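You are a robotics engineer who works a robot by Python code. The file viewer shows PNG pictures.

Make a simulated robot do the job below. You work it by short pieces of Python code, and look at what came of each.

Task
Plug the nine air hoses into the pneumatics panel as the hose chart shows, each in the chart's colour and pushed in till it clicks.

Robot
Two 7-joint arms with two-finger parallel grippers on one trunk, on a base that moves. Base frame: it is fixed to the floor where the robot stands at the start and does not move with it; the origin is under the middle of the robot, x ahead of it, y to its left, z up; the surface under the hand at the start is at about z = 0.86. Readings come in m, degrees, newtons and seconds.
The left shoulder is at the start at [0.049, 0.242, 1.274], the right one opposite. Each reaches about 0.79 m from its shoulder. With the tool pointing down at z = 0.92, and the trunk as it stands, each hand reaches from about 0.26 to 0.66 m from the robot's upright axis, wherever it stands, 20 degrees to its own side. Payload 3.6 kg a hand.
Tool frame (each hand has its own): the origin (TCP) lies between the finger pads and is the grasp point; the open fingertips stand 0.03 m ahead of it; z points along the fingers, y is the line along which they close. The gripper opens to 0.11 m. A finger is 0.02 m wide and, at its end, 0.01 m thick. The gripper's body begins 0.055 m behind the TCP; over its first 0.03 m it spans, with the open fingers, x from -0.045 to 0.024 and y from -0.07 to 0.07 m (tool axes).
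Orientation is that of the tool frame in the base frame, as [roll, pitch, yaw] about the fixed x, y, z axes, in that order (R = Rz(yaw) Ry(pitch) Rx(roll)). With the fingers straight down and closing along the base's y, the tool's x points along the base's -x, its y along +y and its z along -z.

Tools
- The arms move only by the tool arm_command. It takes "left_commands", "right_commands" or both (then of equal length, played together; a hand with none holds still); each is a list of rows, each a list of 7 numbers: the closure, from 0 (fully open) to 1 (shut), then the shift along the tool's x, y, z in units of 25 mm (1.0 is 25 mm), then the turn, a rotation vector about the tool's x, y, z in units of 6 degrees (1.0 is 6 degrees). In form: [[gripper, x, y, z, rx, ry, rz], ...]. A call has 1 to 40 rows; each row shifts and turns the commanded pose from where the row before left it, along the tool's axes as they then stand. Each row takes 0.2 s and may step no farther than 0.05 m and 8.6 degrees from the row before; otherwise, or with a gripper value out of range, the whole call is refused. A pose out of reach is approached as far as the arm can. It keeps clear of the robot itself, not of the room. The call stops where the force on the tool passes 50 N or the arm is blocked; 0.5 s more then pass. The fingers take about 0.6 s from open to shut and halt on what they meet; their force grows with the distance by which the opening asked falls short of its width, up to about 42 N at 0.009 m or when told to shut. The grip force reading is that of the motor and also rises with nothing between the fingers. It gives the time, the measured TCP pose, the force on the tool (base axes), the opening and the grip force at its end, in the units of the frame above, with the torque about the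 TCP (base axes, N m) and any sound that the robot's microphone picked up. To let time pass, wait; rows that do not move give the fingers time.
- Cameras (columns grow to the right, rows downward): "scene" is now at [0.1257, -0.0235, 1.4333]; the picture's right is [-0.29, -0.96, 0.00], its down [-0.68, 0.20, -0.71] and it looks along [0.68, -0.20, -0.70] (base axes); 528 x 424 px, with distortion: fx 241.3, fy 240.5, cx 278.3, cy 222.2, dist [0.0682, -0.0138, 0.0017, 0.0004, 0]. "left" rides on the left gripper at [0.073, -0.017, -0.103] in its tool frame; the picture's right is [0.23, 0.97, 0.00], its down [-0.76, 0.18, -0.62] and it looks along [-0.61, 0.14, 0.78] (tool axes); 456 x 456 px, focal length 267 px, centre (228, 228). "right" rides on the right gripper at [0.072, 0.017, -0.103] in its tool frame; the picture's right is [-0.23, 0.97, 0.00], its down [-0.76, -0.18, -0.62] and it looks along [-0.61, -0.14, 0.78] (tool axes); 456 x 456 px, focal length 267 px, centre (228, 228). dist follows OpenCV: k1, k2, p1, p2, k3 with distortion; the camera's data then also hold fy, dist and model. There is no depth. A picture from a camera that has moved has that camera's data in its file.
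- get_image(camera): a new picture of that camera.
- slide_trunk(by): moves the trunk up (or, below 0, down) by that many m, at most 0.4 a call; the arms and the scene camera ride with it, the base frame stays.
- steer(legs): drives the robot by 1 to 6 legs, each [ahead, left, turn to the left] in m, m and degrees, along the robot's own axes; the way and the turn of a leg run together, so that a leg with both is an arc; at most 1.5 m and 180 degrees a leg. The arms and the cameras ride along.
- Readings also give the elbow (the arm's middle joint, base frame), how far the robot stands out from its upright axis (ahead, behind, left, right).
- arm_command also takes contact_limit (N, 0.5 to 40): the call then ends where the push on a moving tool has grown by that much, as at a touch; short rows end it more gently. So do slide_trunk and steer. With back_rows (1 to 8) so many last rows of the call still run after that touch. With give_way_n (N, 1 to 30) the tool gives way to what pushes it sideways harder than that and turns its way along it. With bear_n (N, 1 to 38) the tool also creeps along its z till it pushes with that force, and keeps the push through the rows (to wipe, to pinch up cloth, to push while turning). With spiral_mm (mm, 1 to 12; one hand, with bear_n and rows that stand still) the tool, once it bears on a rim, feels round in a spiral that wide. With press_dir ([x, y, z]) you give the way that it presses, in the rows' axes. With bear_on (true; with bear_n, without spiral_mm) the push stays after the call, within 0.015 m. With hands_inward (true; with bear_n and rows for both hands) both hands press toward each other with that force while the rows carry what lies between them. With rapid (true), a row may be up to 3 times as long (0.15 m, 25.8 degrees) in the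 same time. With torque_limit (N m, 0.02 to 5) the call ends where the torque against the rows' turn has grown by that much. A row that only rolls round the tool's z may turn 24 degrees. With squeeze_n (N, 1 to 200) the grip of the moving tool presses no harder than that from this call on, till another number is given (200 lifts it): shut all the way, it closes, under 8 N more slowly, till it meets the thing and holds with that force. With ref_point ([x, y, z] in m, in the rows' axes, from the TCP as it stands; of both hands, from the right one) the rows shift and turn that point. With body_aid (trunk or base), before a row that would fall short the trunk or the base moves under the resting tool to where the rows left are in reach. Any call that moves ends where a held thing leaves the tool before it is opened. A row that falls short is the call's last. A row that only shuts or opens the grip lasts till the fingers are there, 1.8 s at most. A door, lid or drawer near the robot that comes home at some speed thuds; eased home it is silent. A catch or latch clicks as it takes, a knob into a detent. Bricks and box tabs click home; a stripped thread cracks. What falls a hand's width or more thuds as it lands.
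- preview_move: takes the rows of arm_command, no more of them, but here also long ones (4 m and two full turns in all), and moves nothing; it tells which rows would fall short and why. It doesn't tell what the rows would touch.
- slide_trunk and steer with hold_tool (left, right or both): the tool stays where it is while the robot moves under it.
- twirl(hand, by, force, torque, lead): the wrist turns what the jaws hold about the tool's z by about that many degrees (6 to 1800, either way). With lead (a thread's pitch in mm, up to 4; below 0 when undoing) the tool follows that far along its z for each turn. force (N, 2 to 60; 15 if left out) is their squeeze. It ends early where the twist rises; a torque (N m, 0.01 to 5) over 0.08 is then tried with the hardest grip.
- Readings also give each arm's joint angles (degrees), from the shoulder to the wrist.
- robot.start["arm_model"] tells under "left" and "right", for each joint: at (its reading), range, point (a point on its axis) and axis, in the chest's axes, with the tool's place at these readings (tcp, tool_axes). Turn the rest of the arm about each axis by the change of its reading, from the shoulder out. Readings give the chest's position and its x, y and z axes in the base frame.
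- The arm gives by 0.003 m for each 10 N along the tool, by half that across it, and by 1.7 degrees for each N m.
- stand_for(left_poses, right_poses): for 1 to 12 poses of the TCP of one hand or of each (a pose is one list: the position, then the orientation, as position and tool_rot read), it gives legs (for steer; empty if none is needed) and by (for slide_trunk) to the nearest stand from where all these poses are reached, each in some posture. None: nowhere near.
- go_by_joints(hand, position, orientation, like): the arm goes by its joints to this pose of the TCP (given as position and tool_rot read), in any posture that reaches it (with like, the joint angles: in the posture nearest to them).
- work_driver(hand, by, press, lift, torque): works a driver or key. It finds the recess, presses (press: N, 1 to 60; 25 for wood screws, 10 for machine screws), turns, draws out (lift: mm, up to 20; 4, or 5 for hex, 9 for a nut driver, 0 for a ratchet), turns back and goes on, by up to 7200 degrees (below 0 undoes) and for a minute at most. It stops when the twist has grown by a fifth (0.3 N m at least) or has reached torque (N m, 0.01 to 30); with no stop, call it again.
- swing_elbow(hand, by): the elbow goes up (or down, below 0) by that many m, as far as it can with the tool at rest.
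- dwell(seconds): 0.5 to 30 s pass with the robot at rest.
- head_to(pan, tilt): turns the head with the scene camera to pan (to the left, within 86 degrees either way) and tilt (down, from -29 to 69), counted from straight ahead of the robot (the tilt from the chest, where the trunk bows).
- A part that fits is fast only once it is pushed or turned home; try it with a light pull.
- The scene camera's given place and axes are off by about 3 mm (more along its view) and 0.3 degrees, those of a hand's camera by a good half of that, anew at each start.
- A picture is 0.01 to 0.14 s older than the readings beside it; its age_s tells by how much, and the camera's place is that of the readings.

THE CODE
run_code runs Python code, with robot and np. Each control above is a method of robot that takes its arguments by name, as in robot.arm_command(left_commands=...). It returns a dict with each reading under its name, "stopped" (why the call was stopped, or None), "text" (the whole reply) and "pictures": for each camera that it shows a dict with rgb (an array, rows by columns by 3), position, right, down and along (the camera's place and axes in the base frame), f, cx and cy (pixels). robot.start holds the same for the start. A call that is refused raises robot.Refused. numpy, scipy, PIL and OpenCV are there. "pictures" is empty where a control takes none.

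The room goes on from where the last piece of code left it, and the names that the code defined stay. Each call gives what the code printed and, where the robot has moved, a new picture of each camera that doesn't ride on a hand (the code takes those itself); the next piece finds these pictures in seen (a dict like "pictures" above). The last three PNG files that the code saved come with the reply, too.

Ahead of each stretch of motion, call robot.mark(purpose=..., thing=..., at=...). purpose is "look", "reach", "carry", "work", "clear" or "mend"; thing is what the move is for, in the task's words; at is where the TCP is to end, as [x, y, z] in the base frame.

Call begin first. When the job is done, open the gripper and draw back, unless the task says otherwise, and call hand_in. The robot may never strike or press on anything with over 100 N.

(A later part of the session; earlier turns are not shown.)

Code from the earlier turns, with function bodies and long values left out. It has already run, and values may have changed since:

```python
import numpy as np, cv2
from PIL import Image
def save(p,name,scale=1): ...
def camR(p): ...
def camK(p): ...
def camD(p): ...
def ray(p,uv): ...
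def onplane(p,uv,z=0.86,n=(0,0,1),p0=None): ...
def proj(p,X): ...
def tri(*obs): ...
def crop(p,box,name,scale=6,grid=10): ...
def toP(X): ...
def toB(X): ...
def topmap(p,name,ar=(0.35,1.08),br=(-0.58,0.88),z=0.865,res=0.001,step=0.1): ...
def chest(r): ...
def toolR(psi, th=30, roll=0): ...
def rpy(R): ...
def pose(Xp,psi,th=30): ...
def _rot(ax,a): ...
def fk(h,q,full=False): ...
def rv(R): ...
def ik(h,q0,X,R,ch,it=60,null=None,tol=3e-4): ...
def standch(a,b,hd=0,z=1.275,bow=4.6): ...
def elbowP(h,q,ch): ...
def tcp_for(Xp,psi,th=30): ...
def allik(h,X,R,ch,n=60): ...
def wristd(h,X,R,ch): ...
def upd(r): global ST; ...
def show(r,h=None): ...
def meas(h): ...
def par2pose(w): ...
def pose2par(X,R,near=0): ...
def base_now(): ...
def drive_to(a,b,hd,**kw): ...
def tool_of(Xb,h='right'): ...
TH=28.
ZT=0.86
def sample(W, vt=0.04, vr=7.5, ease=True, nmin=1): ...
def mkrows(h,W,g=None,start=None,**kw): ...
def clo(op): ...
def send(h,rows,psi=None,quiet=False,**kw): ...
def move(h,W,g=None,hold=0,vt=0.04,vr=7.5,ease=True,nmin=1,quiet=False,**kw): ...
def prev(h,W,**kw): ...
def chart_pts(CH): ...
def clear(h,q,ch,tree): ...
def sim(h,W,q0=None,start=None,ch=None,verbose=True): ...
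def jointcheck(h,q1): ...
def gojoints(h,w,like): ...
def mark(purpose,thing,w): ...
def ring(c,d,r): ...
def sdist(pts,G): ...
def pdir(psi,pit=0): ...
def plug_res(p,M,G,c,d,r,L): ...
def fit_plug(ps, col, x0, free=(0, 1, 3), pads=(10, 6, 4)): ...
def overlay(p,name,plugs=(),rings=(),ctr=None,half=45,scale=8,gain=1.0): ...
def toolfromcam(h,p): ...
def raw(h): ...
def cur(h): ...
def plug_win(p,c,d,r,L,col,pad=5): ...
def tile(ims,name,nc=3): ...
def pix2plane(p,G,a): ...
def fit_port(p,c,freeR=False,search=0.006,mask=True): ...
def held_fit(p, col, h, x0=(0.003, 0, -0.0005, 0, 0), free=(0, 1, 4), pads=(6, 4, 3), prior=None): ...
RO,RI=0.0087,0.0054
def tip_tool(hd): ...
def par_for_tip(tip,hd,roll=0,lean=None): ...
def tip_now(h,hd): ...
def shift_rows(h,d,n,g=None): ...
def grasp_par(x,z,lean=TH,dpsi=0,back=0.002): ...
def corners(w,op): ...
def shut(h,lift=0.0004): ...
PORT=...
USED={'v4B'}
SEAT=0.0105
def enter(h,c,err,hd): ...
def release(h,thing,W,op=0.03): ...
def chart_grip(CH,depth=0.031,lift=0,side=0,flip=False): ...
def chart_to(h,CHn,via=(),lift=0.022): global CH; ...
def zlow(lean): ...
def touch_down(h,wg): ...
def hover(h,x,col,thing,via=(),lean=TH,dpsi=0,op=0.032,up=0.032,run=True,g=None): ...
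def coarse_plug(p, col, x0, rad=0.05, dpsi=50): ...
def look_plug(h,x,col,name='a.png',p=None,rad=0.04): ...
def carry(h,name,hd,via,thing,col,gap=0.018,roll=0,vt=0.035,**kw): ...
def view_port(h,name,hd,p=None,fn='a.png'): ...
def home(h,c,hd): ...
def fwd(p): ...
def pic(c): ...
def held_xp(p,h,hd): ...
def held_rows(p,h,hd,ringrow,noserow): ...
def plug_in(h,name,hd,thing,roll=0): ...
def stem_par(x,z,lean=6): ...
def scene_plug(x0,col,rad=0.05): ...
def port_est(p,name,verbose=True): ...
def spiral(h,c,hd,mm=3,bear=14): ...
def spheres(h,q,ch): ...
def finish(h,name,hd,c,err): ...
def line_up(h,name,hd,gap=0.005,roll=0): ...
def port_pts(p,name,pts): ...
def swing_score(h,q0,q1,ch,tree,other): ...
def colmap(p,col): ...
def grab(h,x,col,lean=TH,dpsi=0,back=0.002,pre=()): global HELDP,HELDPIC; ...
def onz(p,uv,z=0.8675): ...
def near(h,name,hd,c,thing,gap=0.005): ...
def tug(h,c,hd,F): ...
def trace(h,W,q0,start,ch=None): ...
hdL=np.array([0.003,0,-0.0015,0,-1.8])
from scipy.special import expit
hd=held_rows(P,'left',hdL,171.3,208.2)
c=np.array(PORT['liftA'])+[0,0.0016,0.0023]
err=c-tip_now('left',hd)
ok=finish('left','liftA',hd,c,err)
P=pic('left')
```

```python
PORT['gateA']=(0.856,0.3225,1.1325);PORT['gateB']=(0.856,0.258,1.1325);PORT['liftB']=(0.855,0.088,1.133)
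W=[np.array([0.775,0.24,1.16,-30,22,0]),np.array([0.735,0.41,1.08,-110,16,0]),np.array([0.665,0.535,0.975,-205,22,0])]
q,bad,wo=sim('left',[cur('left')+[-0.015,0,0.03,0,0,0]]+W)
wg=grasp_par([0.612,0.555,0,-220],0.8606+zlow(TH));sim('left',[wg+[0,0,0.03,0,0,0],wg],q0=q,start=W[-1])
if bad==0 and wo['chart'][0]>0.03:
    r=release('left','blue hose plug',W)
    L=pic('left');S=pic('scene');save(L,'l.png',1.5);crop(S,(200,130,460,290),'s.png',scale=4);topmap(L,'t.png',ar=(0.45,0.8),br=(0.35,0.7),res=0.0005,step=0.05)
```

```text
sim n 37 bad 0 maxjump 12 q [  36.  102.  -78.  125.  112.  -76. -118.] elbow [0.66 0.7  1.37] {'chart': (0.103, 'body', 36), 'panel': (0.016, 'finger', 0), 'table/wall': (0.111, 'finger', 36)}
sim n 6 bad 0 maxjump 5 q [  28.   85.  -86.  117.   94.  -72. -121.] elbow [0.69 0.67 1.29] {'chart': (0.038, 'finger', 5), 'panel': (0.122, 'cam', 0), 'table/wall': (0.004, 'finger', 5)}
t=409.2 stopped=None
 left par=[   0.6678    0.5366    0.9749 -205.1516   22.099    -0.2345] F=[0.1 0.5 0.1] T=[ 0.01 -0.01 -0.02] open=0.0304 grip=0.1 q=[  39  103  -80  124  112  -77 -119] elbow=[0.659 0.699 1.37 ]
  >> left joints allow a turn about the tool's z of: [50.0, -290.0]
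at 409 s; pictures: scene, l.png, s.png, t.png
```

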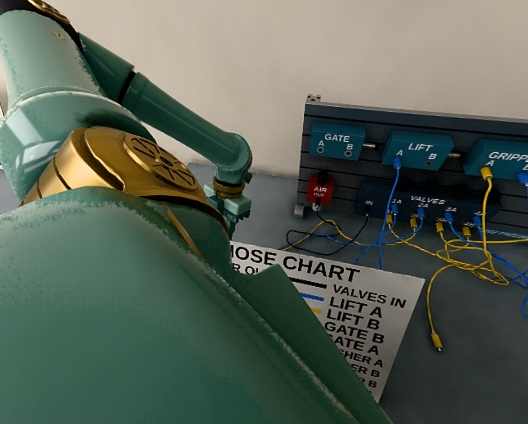

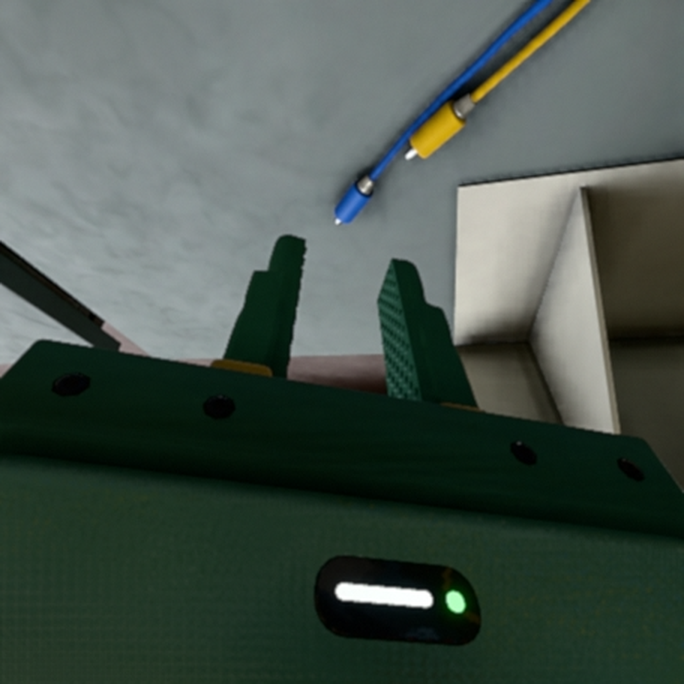

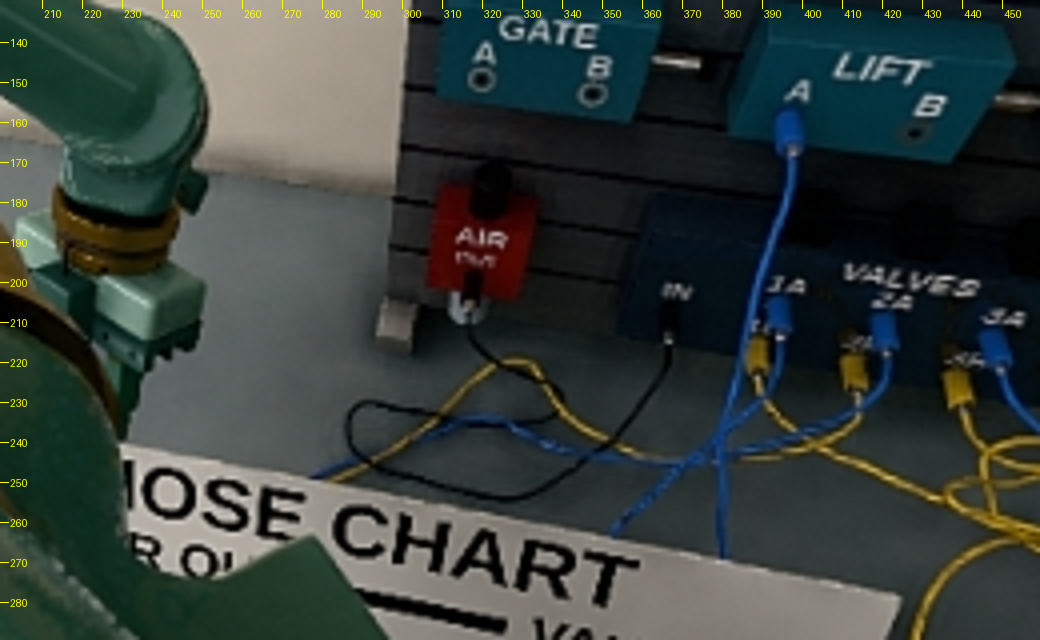

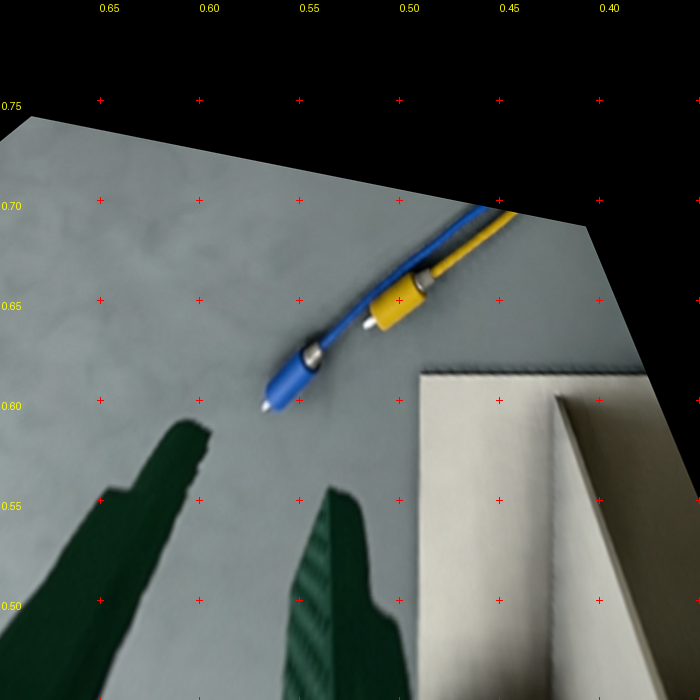

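```python
xB=look_plug('left',[0.61,0.555,0.8675,-222],'b',p=L,rad=0.02)
x1=hover('left',xB,'b','blue hose plug',op=0.03,up=0.026)
print(x1[:4]-xB[:4])
if np.linalg.norm((x1-xB)[:2])<0.006:
    hdB=grab('left',x1,'b',back=0.0);HELDPIC.save('b.png')
```

```text
plug [   0.6144    0.5525    0.8675 -222.5789] fit 0.22 hand [   0.667    0.538    0.974 -205.311   22.088   -0.222] [  39.  103.  -80.  124.  112.  -77. -119.]
sim n 6 bad 0 maxjump 5 q [  31.   85.  -88.  117.   93.  -74. -121.] elbow [0.69 0.66 1.28] {'chart': (0.036, 'finger', 5), 'panel': (0.12, 'cam', 0), 'table/wall': (0.004, 'finger', 5)}
plug [   0.6157    0.5506    0.8675 -222.6143] fit 0.37 hand [   0.617    0.552    0.894 -222.575   28.057    0.36 ] [  32.   89.  -86.  121.   96.  -76. -121.]
[ 0.0013 -0.0018  0.     -0.0354]
  touch True table z 0.8593
opening 0.0126 42.1 None
  held [ 0.0089  0.     -0.0015  0.     -3.    ]
at 413 s; pictures: scene, a.png, b.png
```

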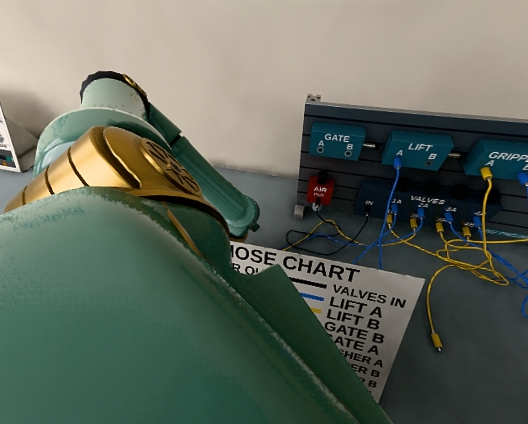

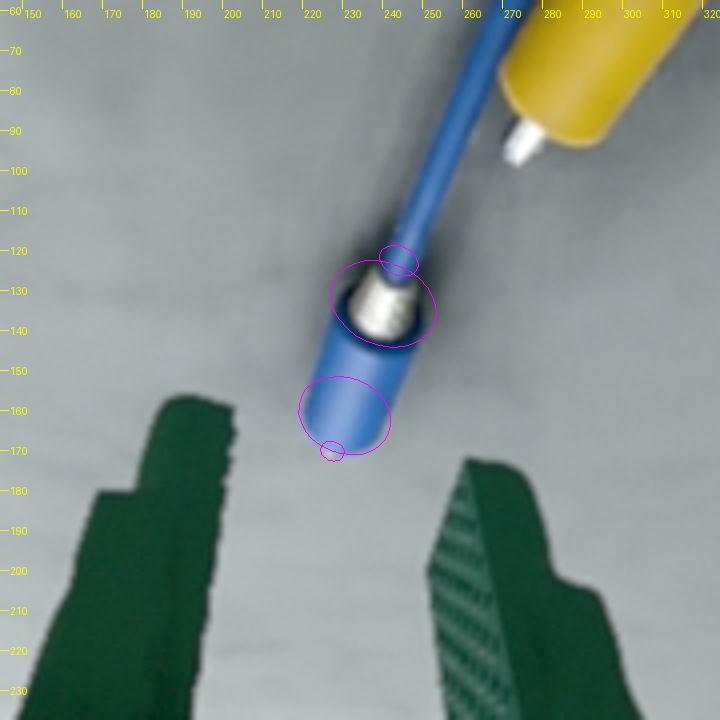

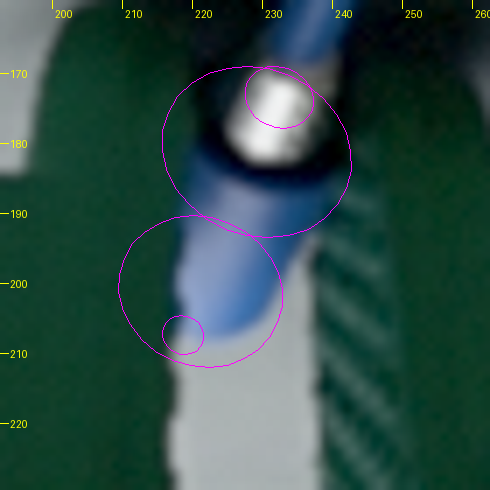

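```python
hdB=np.array([0.0033,0,-0.0015,0,-2.0])
w=cur('left')
via=[w+[0.014,-0.004,0.045,0,0,0],np.array([0.70,0.515,0.985,-180,20,0]),np.array([0.745,0.41,1.05,-110,16,0]),np.array([0.77,0.31,1.11,-40,22,0])]
wt=par_for_tip(np.array(PORT['gateB'])-[0.018,0,0],hdB)
q,bad,wo=sim('left',via+[wt]);t=prev('left',via+[wt,wt+[0.034,0,0,0,0,0]])
if bad==0 and wo['chart'][0]>0.02 and 'every row' in t:
    mark('carry','blue hose plug',wt+[0.018+SEAT,0,0,0,0,0])
    r=move('left',via[:3],vt=0.03)
    P=pic('left');save(P,'l.png',1.5);S=pic('scene');crop(S,(200,130,420,290),'s.png',scale=5)
```

```text
sim n 41 bad 0 maxjump 10 q [  62.   61.  -57.  125.  104. -139.  150.] elbow [0.75 0.54 1.26] {'chart': (0.045, 'finger', 0), 'panel': (0.038, 'finger', 40), 'table/wall': (0.019, 'finger', 0)}
preview 34 rows: every row is in reach
t=417.7 stopped=None
 left par=[   0.7457    0.4106    1.0508 -110.0405   16.1747    0.0824] F=[-0.4 -0.9 -0.6] T=[0.05 0.01 0.01] open=0.0126 grip=42.4 q=[ 38 105 -61 127 115 -60 -29] elbow=[0.654 0.698 1.389]
  >> left joints allow a turn about the tool's z of: [140.0, -260.0]
at 418 s; pictures: scene, l.png, s.png
```

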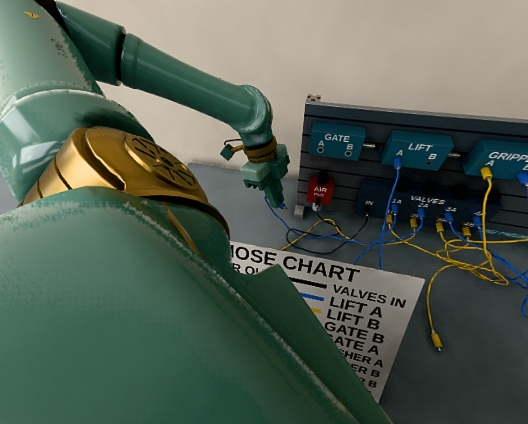

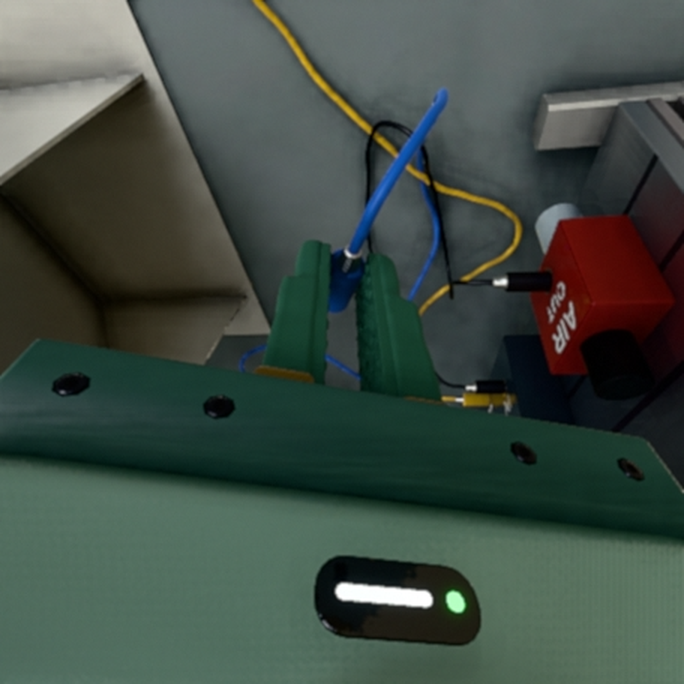

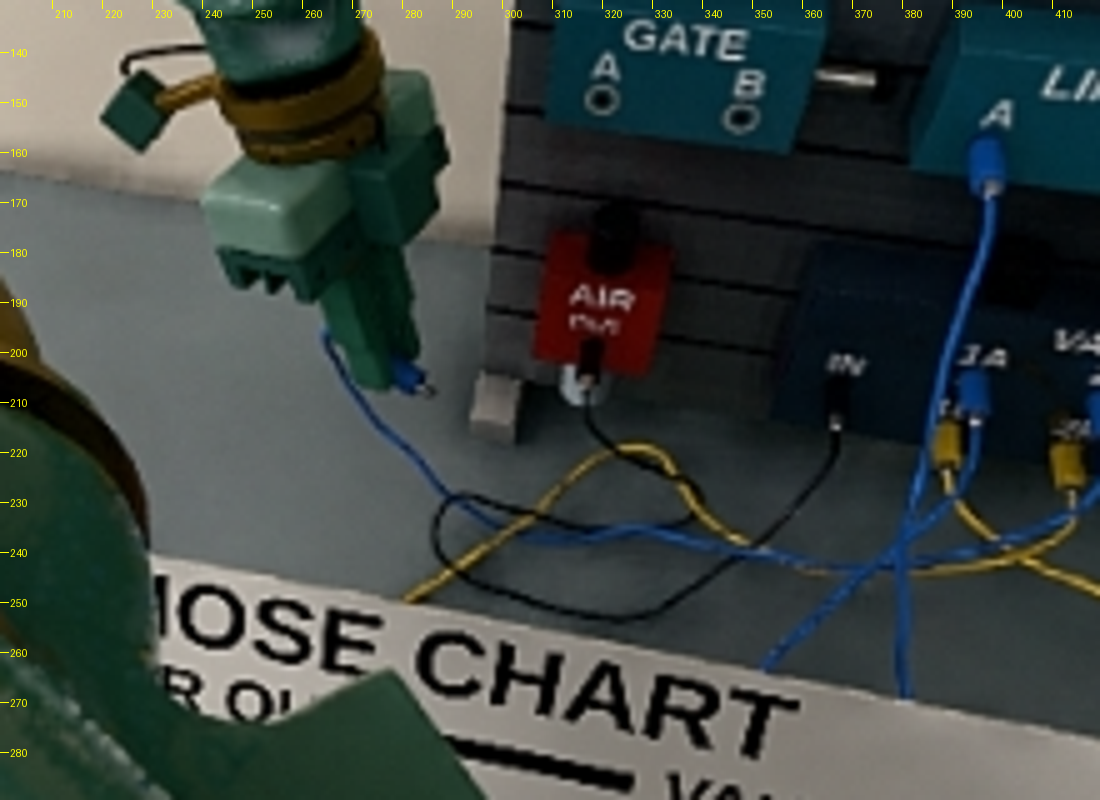

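```python
P=carry('left','gateB',hdB,via[3:],'blue hose plug','b',vt=0.028)
c=port_est(P,'gateB',verbose=False)
tile([overlay(P,None,[held_xp(P,'left',hdB)],[(c,RO),(c,0.003)],ctr=(228,197),half=35,scale=9,gain=1.6),Image.fromarray(P['rgb']).resize((630,630))],'a.png')
S=pic('scene');crop(S,(200,130,460,290),'s.png',scale=4)
```

```text
sim n 21 bad 0 maxjump 10 q [  59.   60.  -52.  120.  100. -136.  141.] elbow [0.75 0.54 1.25] {'chart': (0.104, 'cam', 15), 'panel': (0.009, 'finger', 20), 'table/wall': (0.19, 'finger', 0)}
t=422.0 stopped=None
 left par=[ 0.8108  0.258   1.1334 -0.1526 30.2061 -0.083 ] F=[-0.3  0.5  0. ] T=[-0.01  0.01  0.03] open=0.0126 grip=41.8 q=[  64   61  -59  126  105 -139  150] elbow=[0.749 0.537 1.26 ]
  >> left joints allow a turn about the tool's z of: [330.0, -20.0]
  rings: gateB [ 2.5 -0.7] 0.71 314 | gateA [ 2.  -0.5] 0.82 514 -> [ 0.   2.2 -0.6]
  held now (array([ 0.0035, -0.0017, -0.0015,  0.    , 87.7769]), 0.531)
at 422 s; pictures: scene, a.png, s.png
```

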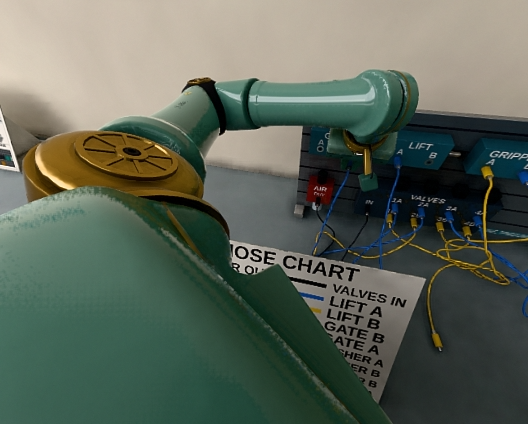

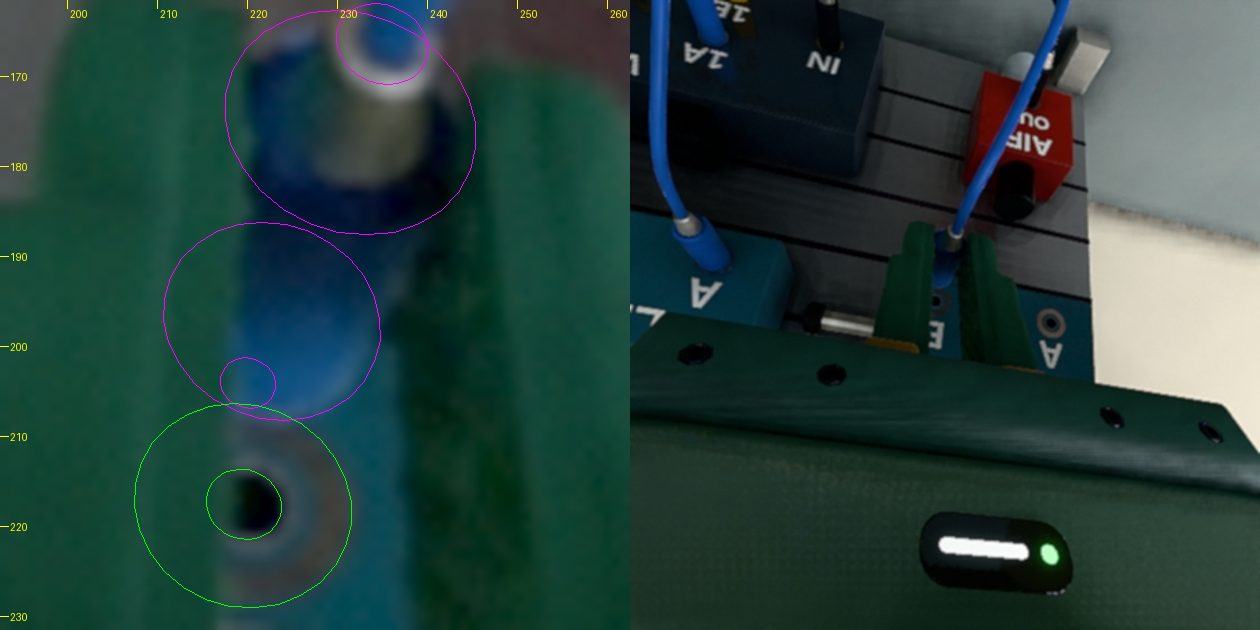

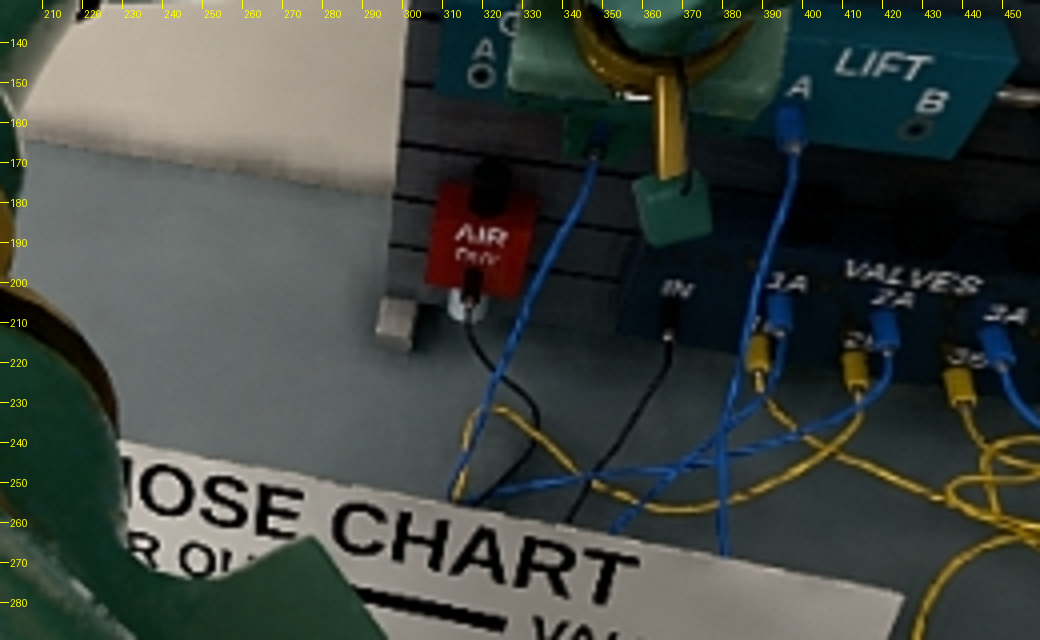

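```python
hd=held_rows(P,'left',hdB,172.3,208.5)
P=near('left','gateB',hd,c,'blue hose plug into GATE B')
```

```text
held [ 0.004   0.     -0.0015  0.     -2.8845]
  rings: gateB [3.1 0.9] 0.48 258 | gateA [2.4 0.6] 0.80 576 -> [0.  2.4 0.6]
err [ 5.3208 -1.0307 -0.5529]
at 423 s; pictures: scene, a.png
```

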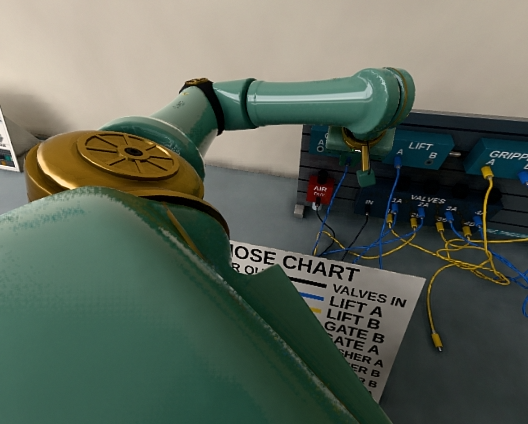

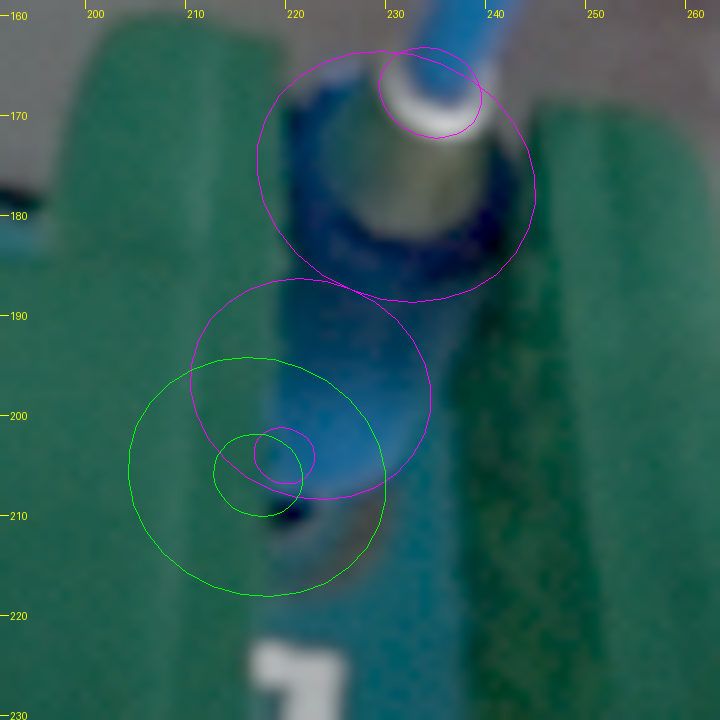

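```python
c=np.array(PORT['gateB'])+[0,0.0028,0.0006];err=c-tip_now('left',hd);print(err*1000)
ok=finish('left','gateB',hd,c,err);print(ok,USED)
P=pic('left');save(P,'l.png',1.5)
print(fit_port(fwd(P),PORT['gateA'],search=0.006))
```

```text
[ 5.3208 -0.3996  0.6069]
  entered mm 4.5 F [-0.2 -0.6 -0.1] False None
  home mm 5.8 F [-20.5   2.5  -1.6] heard None
  NO CLICK
False {'v2B', 'v3B', 'pushA', 'v1B', 'vIN', 'v4B', 'v1A', 'gripB', 'v3A', 'air', 'v4A', 'pushB', 'gripA', 'liftA', 'v2A'}
(array([0.856 , 0.3256, 1.1343]), 0.88, 620)
at 425 s; pictures: scene, l.png
```

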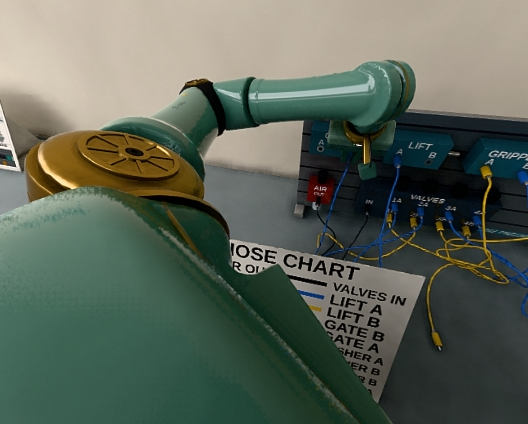

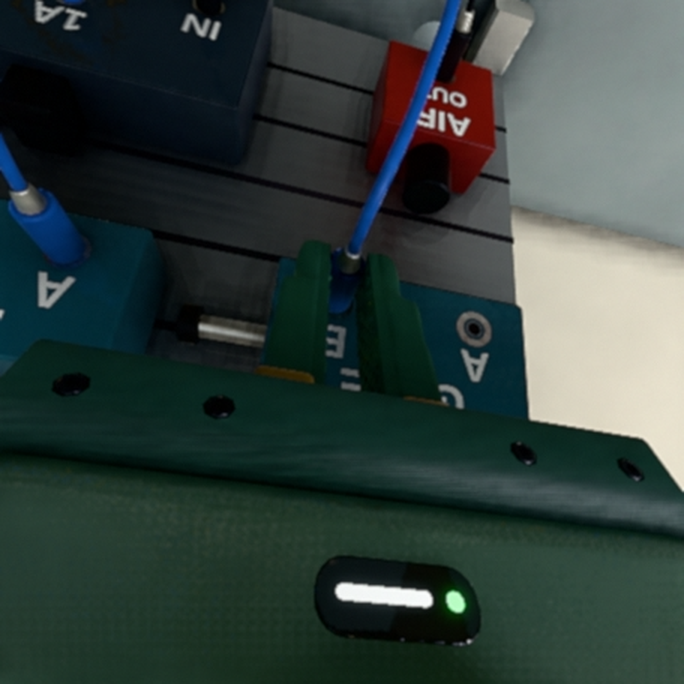

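```python
print('tip',tip_now('left',hd))
mark('mend','blue hose plug into GATE B',par_for_tip(np.array([0.857,0.2605,1.131]),hd))
r=send('left',shift_rows('left',(-0.0135,0,-0.001),3))
for k in ['gateA','gateB']: PORT[k]=(0.861,)+tuple(np.array(PORT[k][1:])+[0.003,-0.002])
P=pic('left');c=port_est(P,'gateB');print('tip',tip_now('left',hd),c)
print(fit_port(fwd(P),PORT['gateA'],freeR=True))
overlay(P,'a.png',[held_xp(P,'left',hd)],[(c,RO),(c,0.003)],ctr=(228,195),half=36,scale=10,gain=2.0)
```

```text
tip [0.8599 0.261  1.1345]
t=426.5 stopped=None
 left par=[ 0.8298  0.2616  1.1343  0.0806 31.1359  0.4179] F=[-0.4 -0.1 -0.6] T=[ 0.03  0.02 -0.01] open=0.0126 grip=41.8 q=[  63   62  -57  123  101 -136  144] elbow=[0.747 0.541 1.259]
  >> left joints allow a turn about the tool's z of: [320.0, -30.0]
  rings: gateB [4.2 0. ] 0.54 410 | gateA [ 1.4 -1.1] 0.87 565 -> [ 0.   1.4 -1.1]
tip [0.8565 0.2594 1.1315] [0.861  0.2624 1.1294]
(array([0.861 , 0.3269, 1.1294, 0.0087, 0.0051]), 0.87, 565)
at 426 s; pictures: scene, a.png
```

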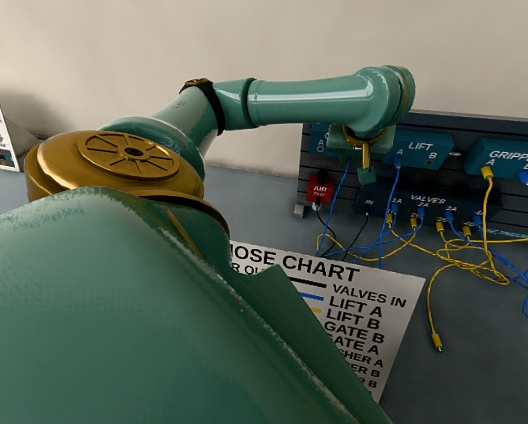

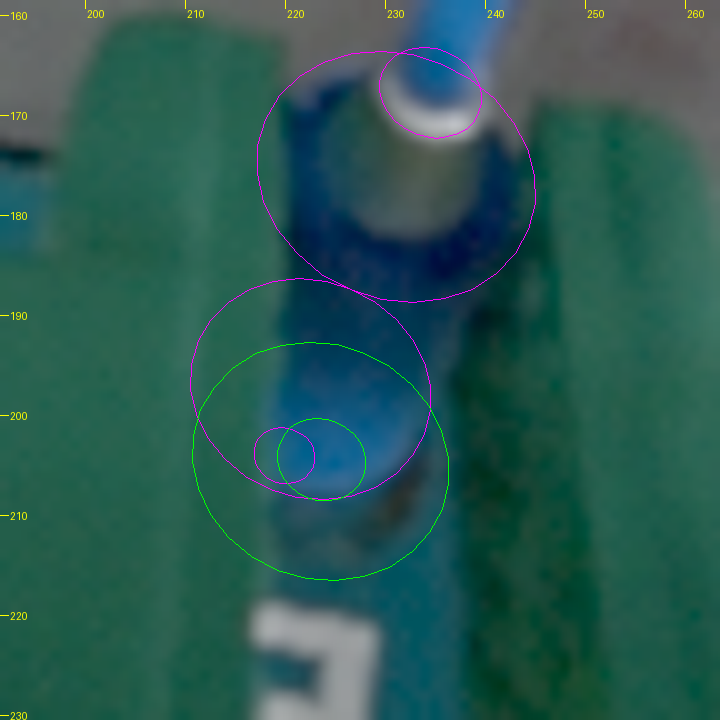

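```python
c=np.array([0.861,0.2617,1.1294]);err=c-tip_now('left',hd);print(err*1000)
mark('work','blue hose plug into GATE B',par_for_tip(c+[SEAT,0,0],hd))
ok=finish('left','gateB',hd,c,err);print(ok,USED)
P=pic('left');save(P,'l.png',1.5)
print(fit_port(fwd(P),PORT['gateA'],search=0.006))
```

```text
[ 4.4599  2.2571 -2.129 ]
t=428.1 stopped=stopped in row 4 (left hand): the force on the tool changed by as much as was asked; the commanded pose now lies on the row's line, as far along as the tool got
 left par=[ 0.8371  0.2605  1.1306 -0.2774 30.9791  0.0061] F=[-3.4  1.1 -0.8] T=[ 0.03  0.08 -0.01] open=0.0126 grip=42.1 q=[  60   61  -54  122   99 -136  142] elbow=[0.745 0.541 1.258]
  >> left joints allow a turn about the tool's z of: [320.0, -30.0]
  >> stopped in row 4 (left hand): the force on the tool changed by as much as was asked; the commanded pose now lies on the row's line, as far along as the tool got
  entered mm 2.4 F [-3.4  1.1 -0.8] True None
  ON THE RIM, feeling
t=431.7 stopped=stopped in row 2 (left hand): it sank and bears again, or is held from two sides; the commanded pose is now the measured one
 left par=[ 0.8432  0.2616  1.1328 -0.7187 28.1797 -0.4317] F=[-5.9  3.5  2.9] T=[0.03 0.14 0.07] open=0.0126 grip=41.8 q=[  60   62  -52  120  100 -132  137] elbow=[0.746 0.546 1.256]
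  >> left joints allow a turn about the tool's z of: [320.0, -30.0]
  >> the left tool went since the first touch: [0.0077, -0.0009, 0.0019]
  >> heard: snap
  >> stopped in row 2 (left hand): it sank and bears again, or is held from two sides; the commanded pose is now the measured one
  tip moved mm [6.1 0.9 0.9] depth 8.5
  tug F [7.3 0.1 2.2] moved mm -0.5 heard None
True {'v2B', 'v3B', 'pushA', 'v1B', 'vIN', 'v4B', 'v1A', 'gripB', 'v3A', 'air', 'v4A', 'gateB', 'pushB', 'gripA', 'liftA', 'v2A'}
(array([0.861 , 0.3272, 1.1318]), 0.89, 648)
at 433 s; pictures: scene, l.png
```

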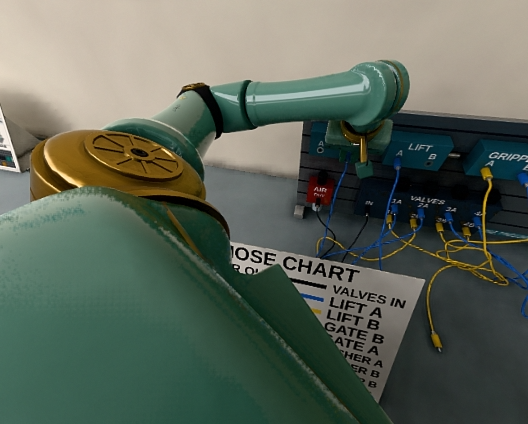

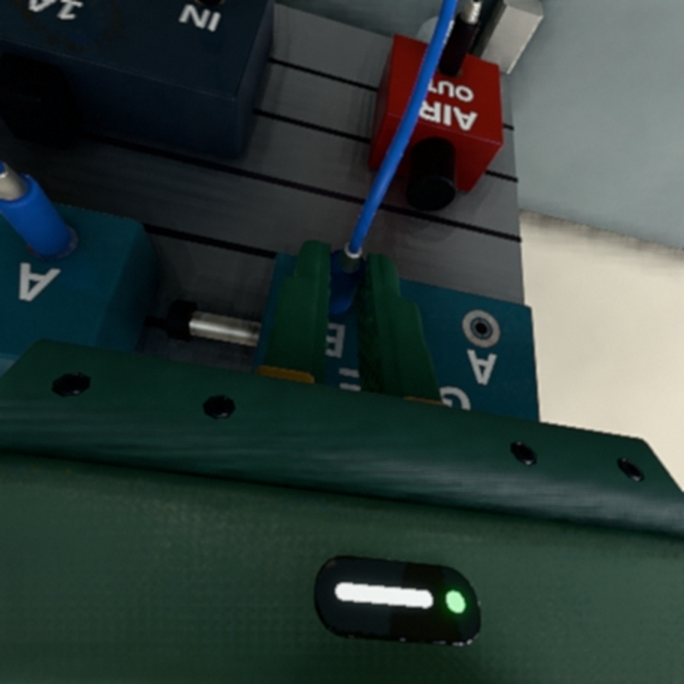

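```python
PORT['gateA']=(0.860,0.3268,1.1308)
W=[np.array([0.785,0.33,1.165,-30,22,0]),np.array([0.745,0.45,1.09,-110,14,0]),np.array([0.71,0.49,1.02,-195,12,0])]
q,bad,wo=sim('left',[cur('left')+[-0.015,0,0.03,0,0,0]]+W)
if bad==0 and wo['chart'][0]>0.03:
    r=release('left','blue hose plug',W)
    L=pic('left');S=pic('scene');save(L,'l.png',1.5);crop(S,(200,130,460,290),'s.png',scale=4);topmap(L,'t.png',ar=(0.45,0.85),br=(0.2,0.7),res=0.0006,step=0.05)
```

```text
sim n 35 bad 0 maxjump 12 q [  57.  104.  -82.  128.  114.  -83. -103.] elbow [0.65 0.71 1.37] {'chart': (0.129, 'body', 34), 'panel': (0.013, 'finger', 0), 'table/wall': (0.158, 'finger', 34)}
t=440.1 stopped=None
 left par=[   0.7078    0.4909    1.0224 -194.8882   12.615    -0.2203] F=[-0.1 -0.4 -0.6] T=[-0.    0.01  0.02] open=0.0307 grip=0.1 q=[  57  104  -82  128  115  -84 -103] elbow=[0.644 0.711 1.366]
  >> left joints allow a turn about the tool's z of: [70.0, -280.0]
at 440 s; pictures: scene, l.png, s.png, t.png
```

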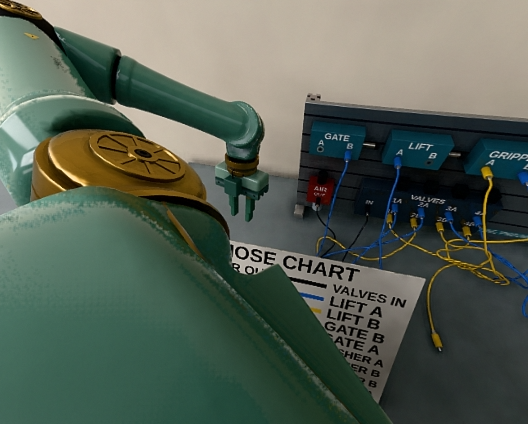

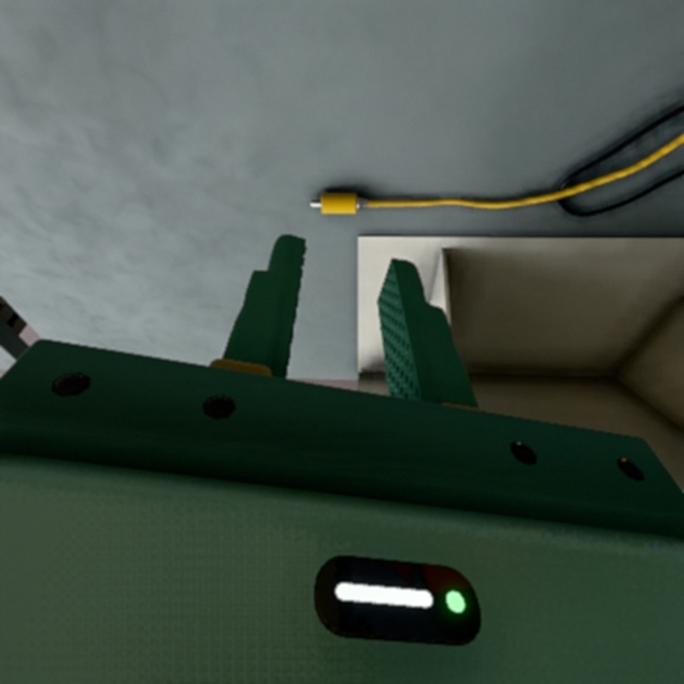

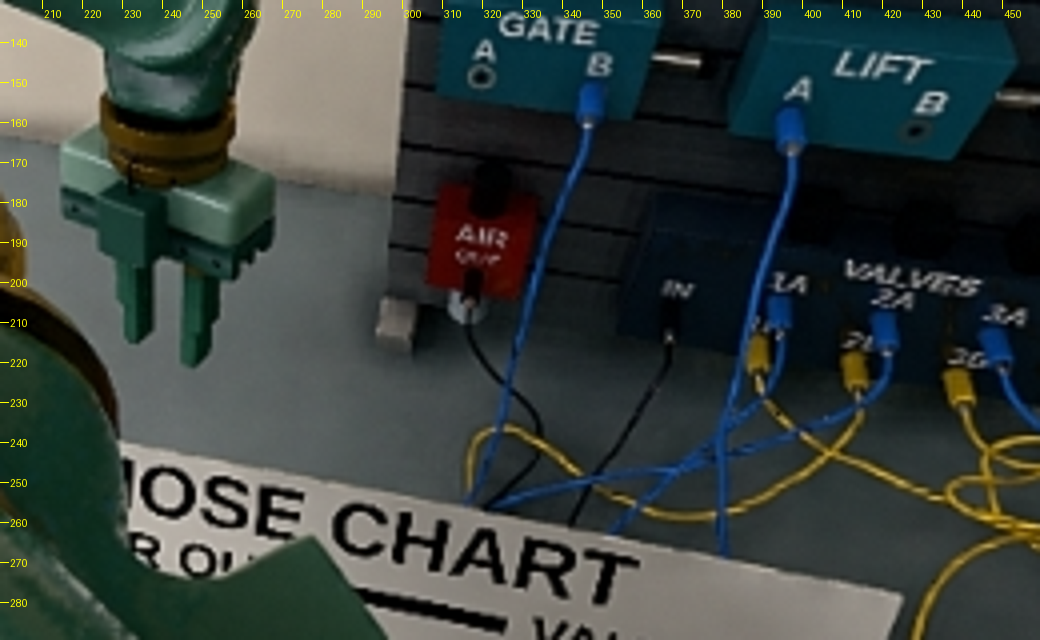

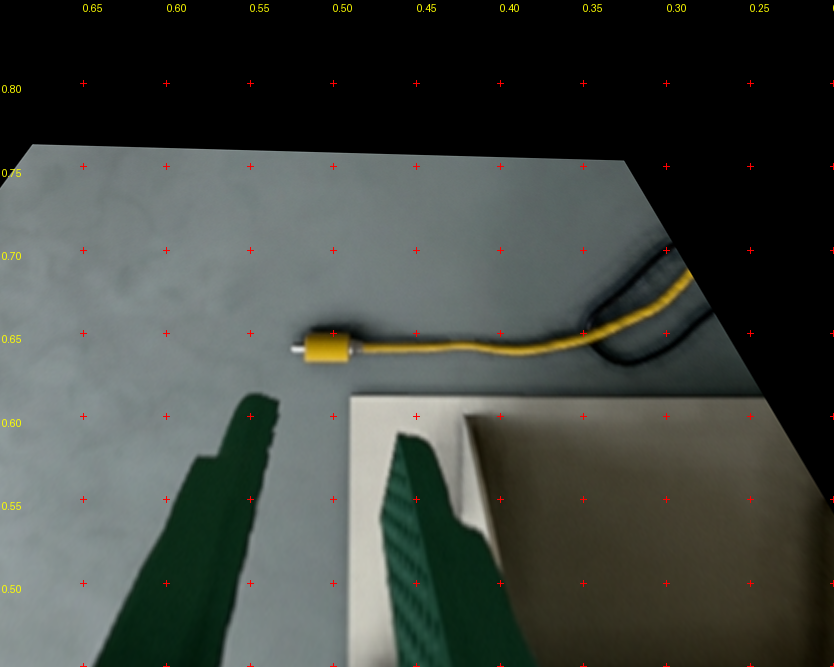

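```python
xY2=look_plug('left',[0.642,0.503,0.8675,-270],'y',p=L,rad=0.025)
def chart_pts(CH):
    t=np.radians(CH['psi']);n=np.array([np.cos(t),np.sin(t),0]);u=np.array([-np.sin(t),np.cos(t),0]);c=np.r_[CH['c'],ZT];pts=[]
    for y in np.linspace(-0.18,0.18,37):
        for s in np.linspace(0,0.3,31): pts.append(c+u*y+s*(0.5*n+[0,0,0.866]))
        for s in np.linspace(0,0.2,14): pts.append(c+u*y+s*n+[0,0,0.004])
    for y in (-0.11,0.11):
        for s in np.linspace(0,1,26): pts.append(c+u*y+(1-s)*0.19*n+s*0.26*(0.5*n+[0,0,0.866]))
    return np.array(pts)
for dp in (0,12,20,28):
    wg=grasp_par(xY2,0.8606+zlow(TH),dpsi=dp);print(dp,end=' ');sim('left',[np.array([0.675,0.50,0.96,wg[3]+12,22,0]),wg+[0,0,0.03,0,0,0],wg])
crop(L,(200,130,456,290),'b.png',scale=4)
```

```text
plug [   0.644     0.5032    0.8675 -269.5151] fit 0.12 hand [   0.707    0.491    1.022 -194.985   12.633   -0.115] [  57.  104.  -82.  128.  115.  -84. -103.]
0 sim n 16 bad 0 maxjump 5 q [  42.   73.  -96.  122.   82. -100. -132.] elbow [0.71 0.62 1.24] {'chart': (0.014, 'body', 15), 'panel': (0.064, 'cam', 4), 'table/wall': (0.004, 'finger', 15)}
12 sim n 14 bad 0 maxjump 5 q [  43.   74.  -95.  119.   88.  -96. -128.] elbow [0.71 0.62 1.24] {'chart': (0.016, 'finger', 13), 'panel': (0.066, 'cam', 4), 'table/wall': (0.004, 'finger', 13)}
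20 sim n 12 bad 0 maxjump 5 q [  43.   75.  -94.  118.   91.  -93. -125.] elbow [0.71 0.63 1.25] {'chart': (0.018, 'finger', 11), 'panel': (0.067, 'cam', 3), 'table/wall': (0.004, 'finger', 11)}
28 sim n 11 bad 0 maxjump 5 q [  44.   76.  -94.  116.   94.  -90. -123.] elbow [0.71 0.63 1.25] {'chart': (0.019, 'finger', 10), 'panel': (0.069, 'cam', 3), 'table/wall': (0.004, 'finger', 10)}
at 440 s; pictures: a.png, b.png
```

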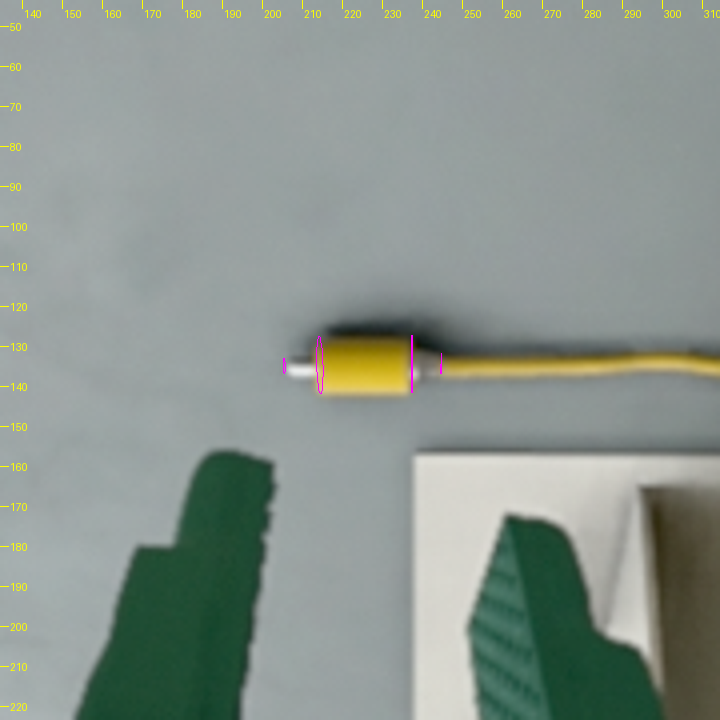

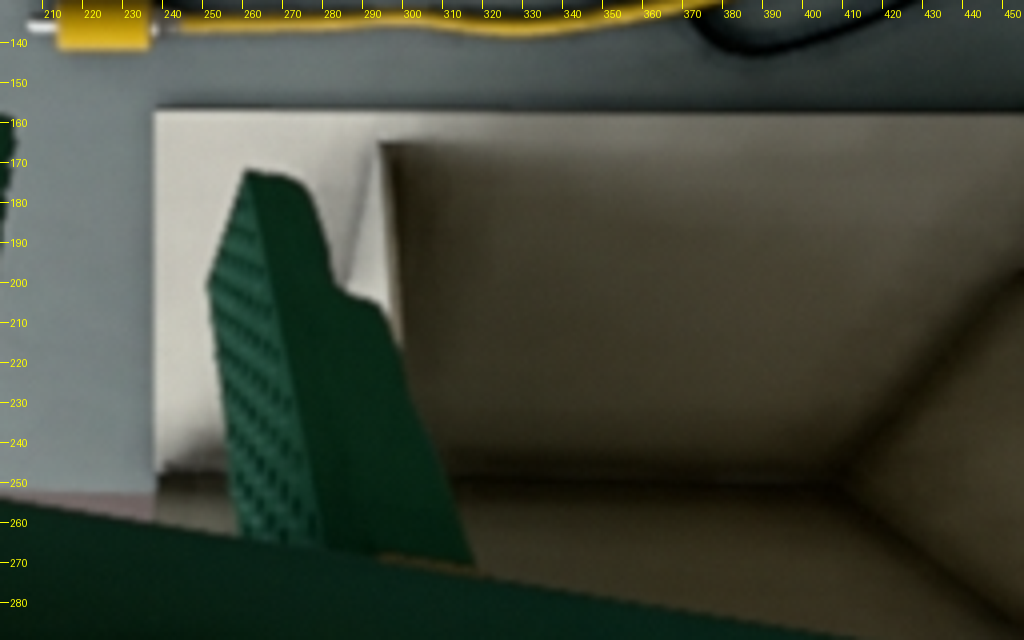

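```python
x1=hover('left',xY2,'y','yellow hose plug',via=[np.array([0.675,0.50,0.96,-240,22,0])],dpsi=15,op=0.029,up=0.028)
P=pic('left');save(P,'l.png',1.5)
```

```text
sim n 13 bad 0 maxjump 5 q [  43.   74.  -94.  119.   89.  -95. -127.] elbow [0.71 0.62 1.24] {'chart': (0.017, 'finger', 12), 'panel': (0.066, 'cam', 4), 'table/wall': (0.004, 'finger', 12)}
plug [   0.644     0.4982    0.8675 -266.7634] fit 0.32 hand [   0.646    0.502    0.893 -254.542   27.878   -0.068] [  45.   77.  -94.  123.   91.  -97. -125.]
at 443 s; pictures: scene, a.png, l.png
```

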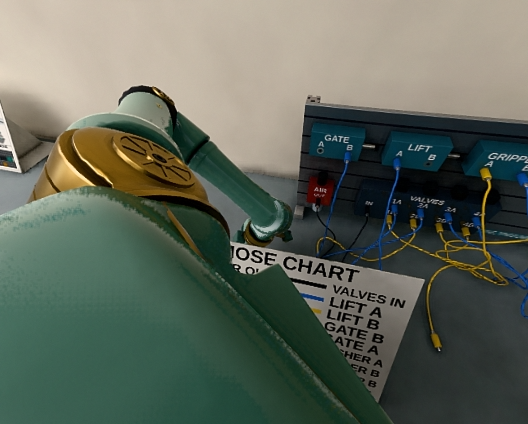

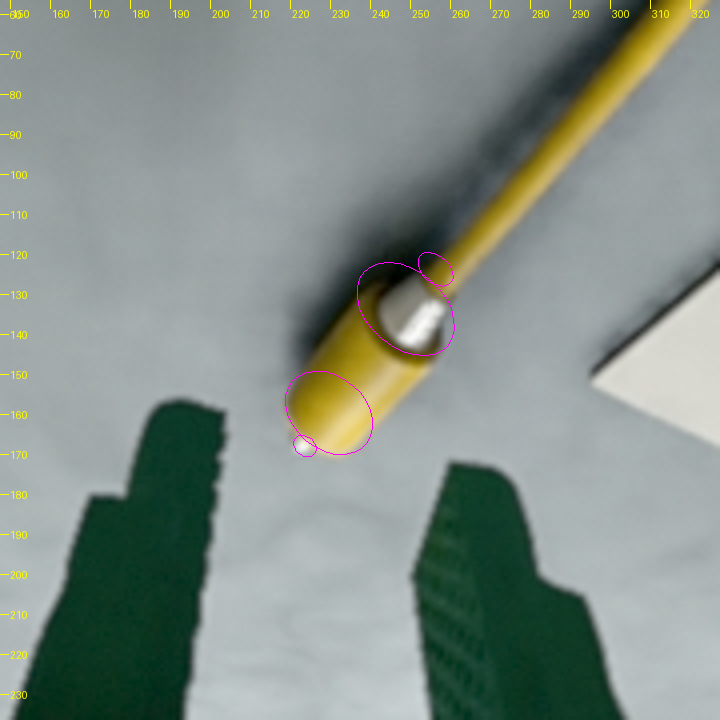

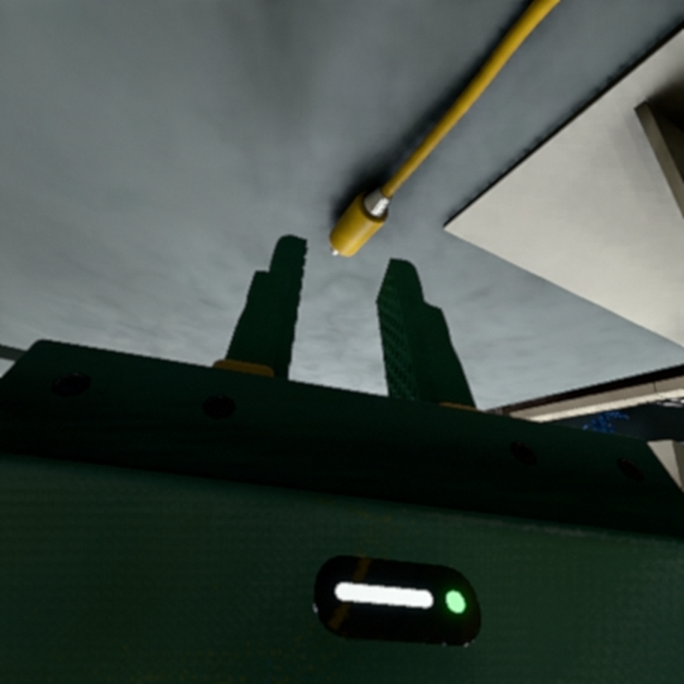

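```python
x=x1.copy();x[:2]=[0.6436,0.4995];x[3]=-268
hdY=grab('left',x,'y',dpsi=13,back=0.0);HELDPIC.save('a.png')
```

```text
touch True table z 0.8594
opening 0.0125 42.2 None
  held [ 0.0086  0.     -0.0015  0.     -3.    ]
at 446 s; pictures: scene, a.png
```

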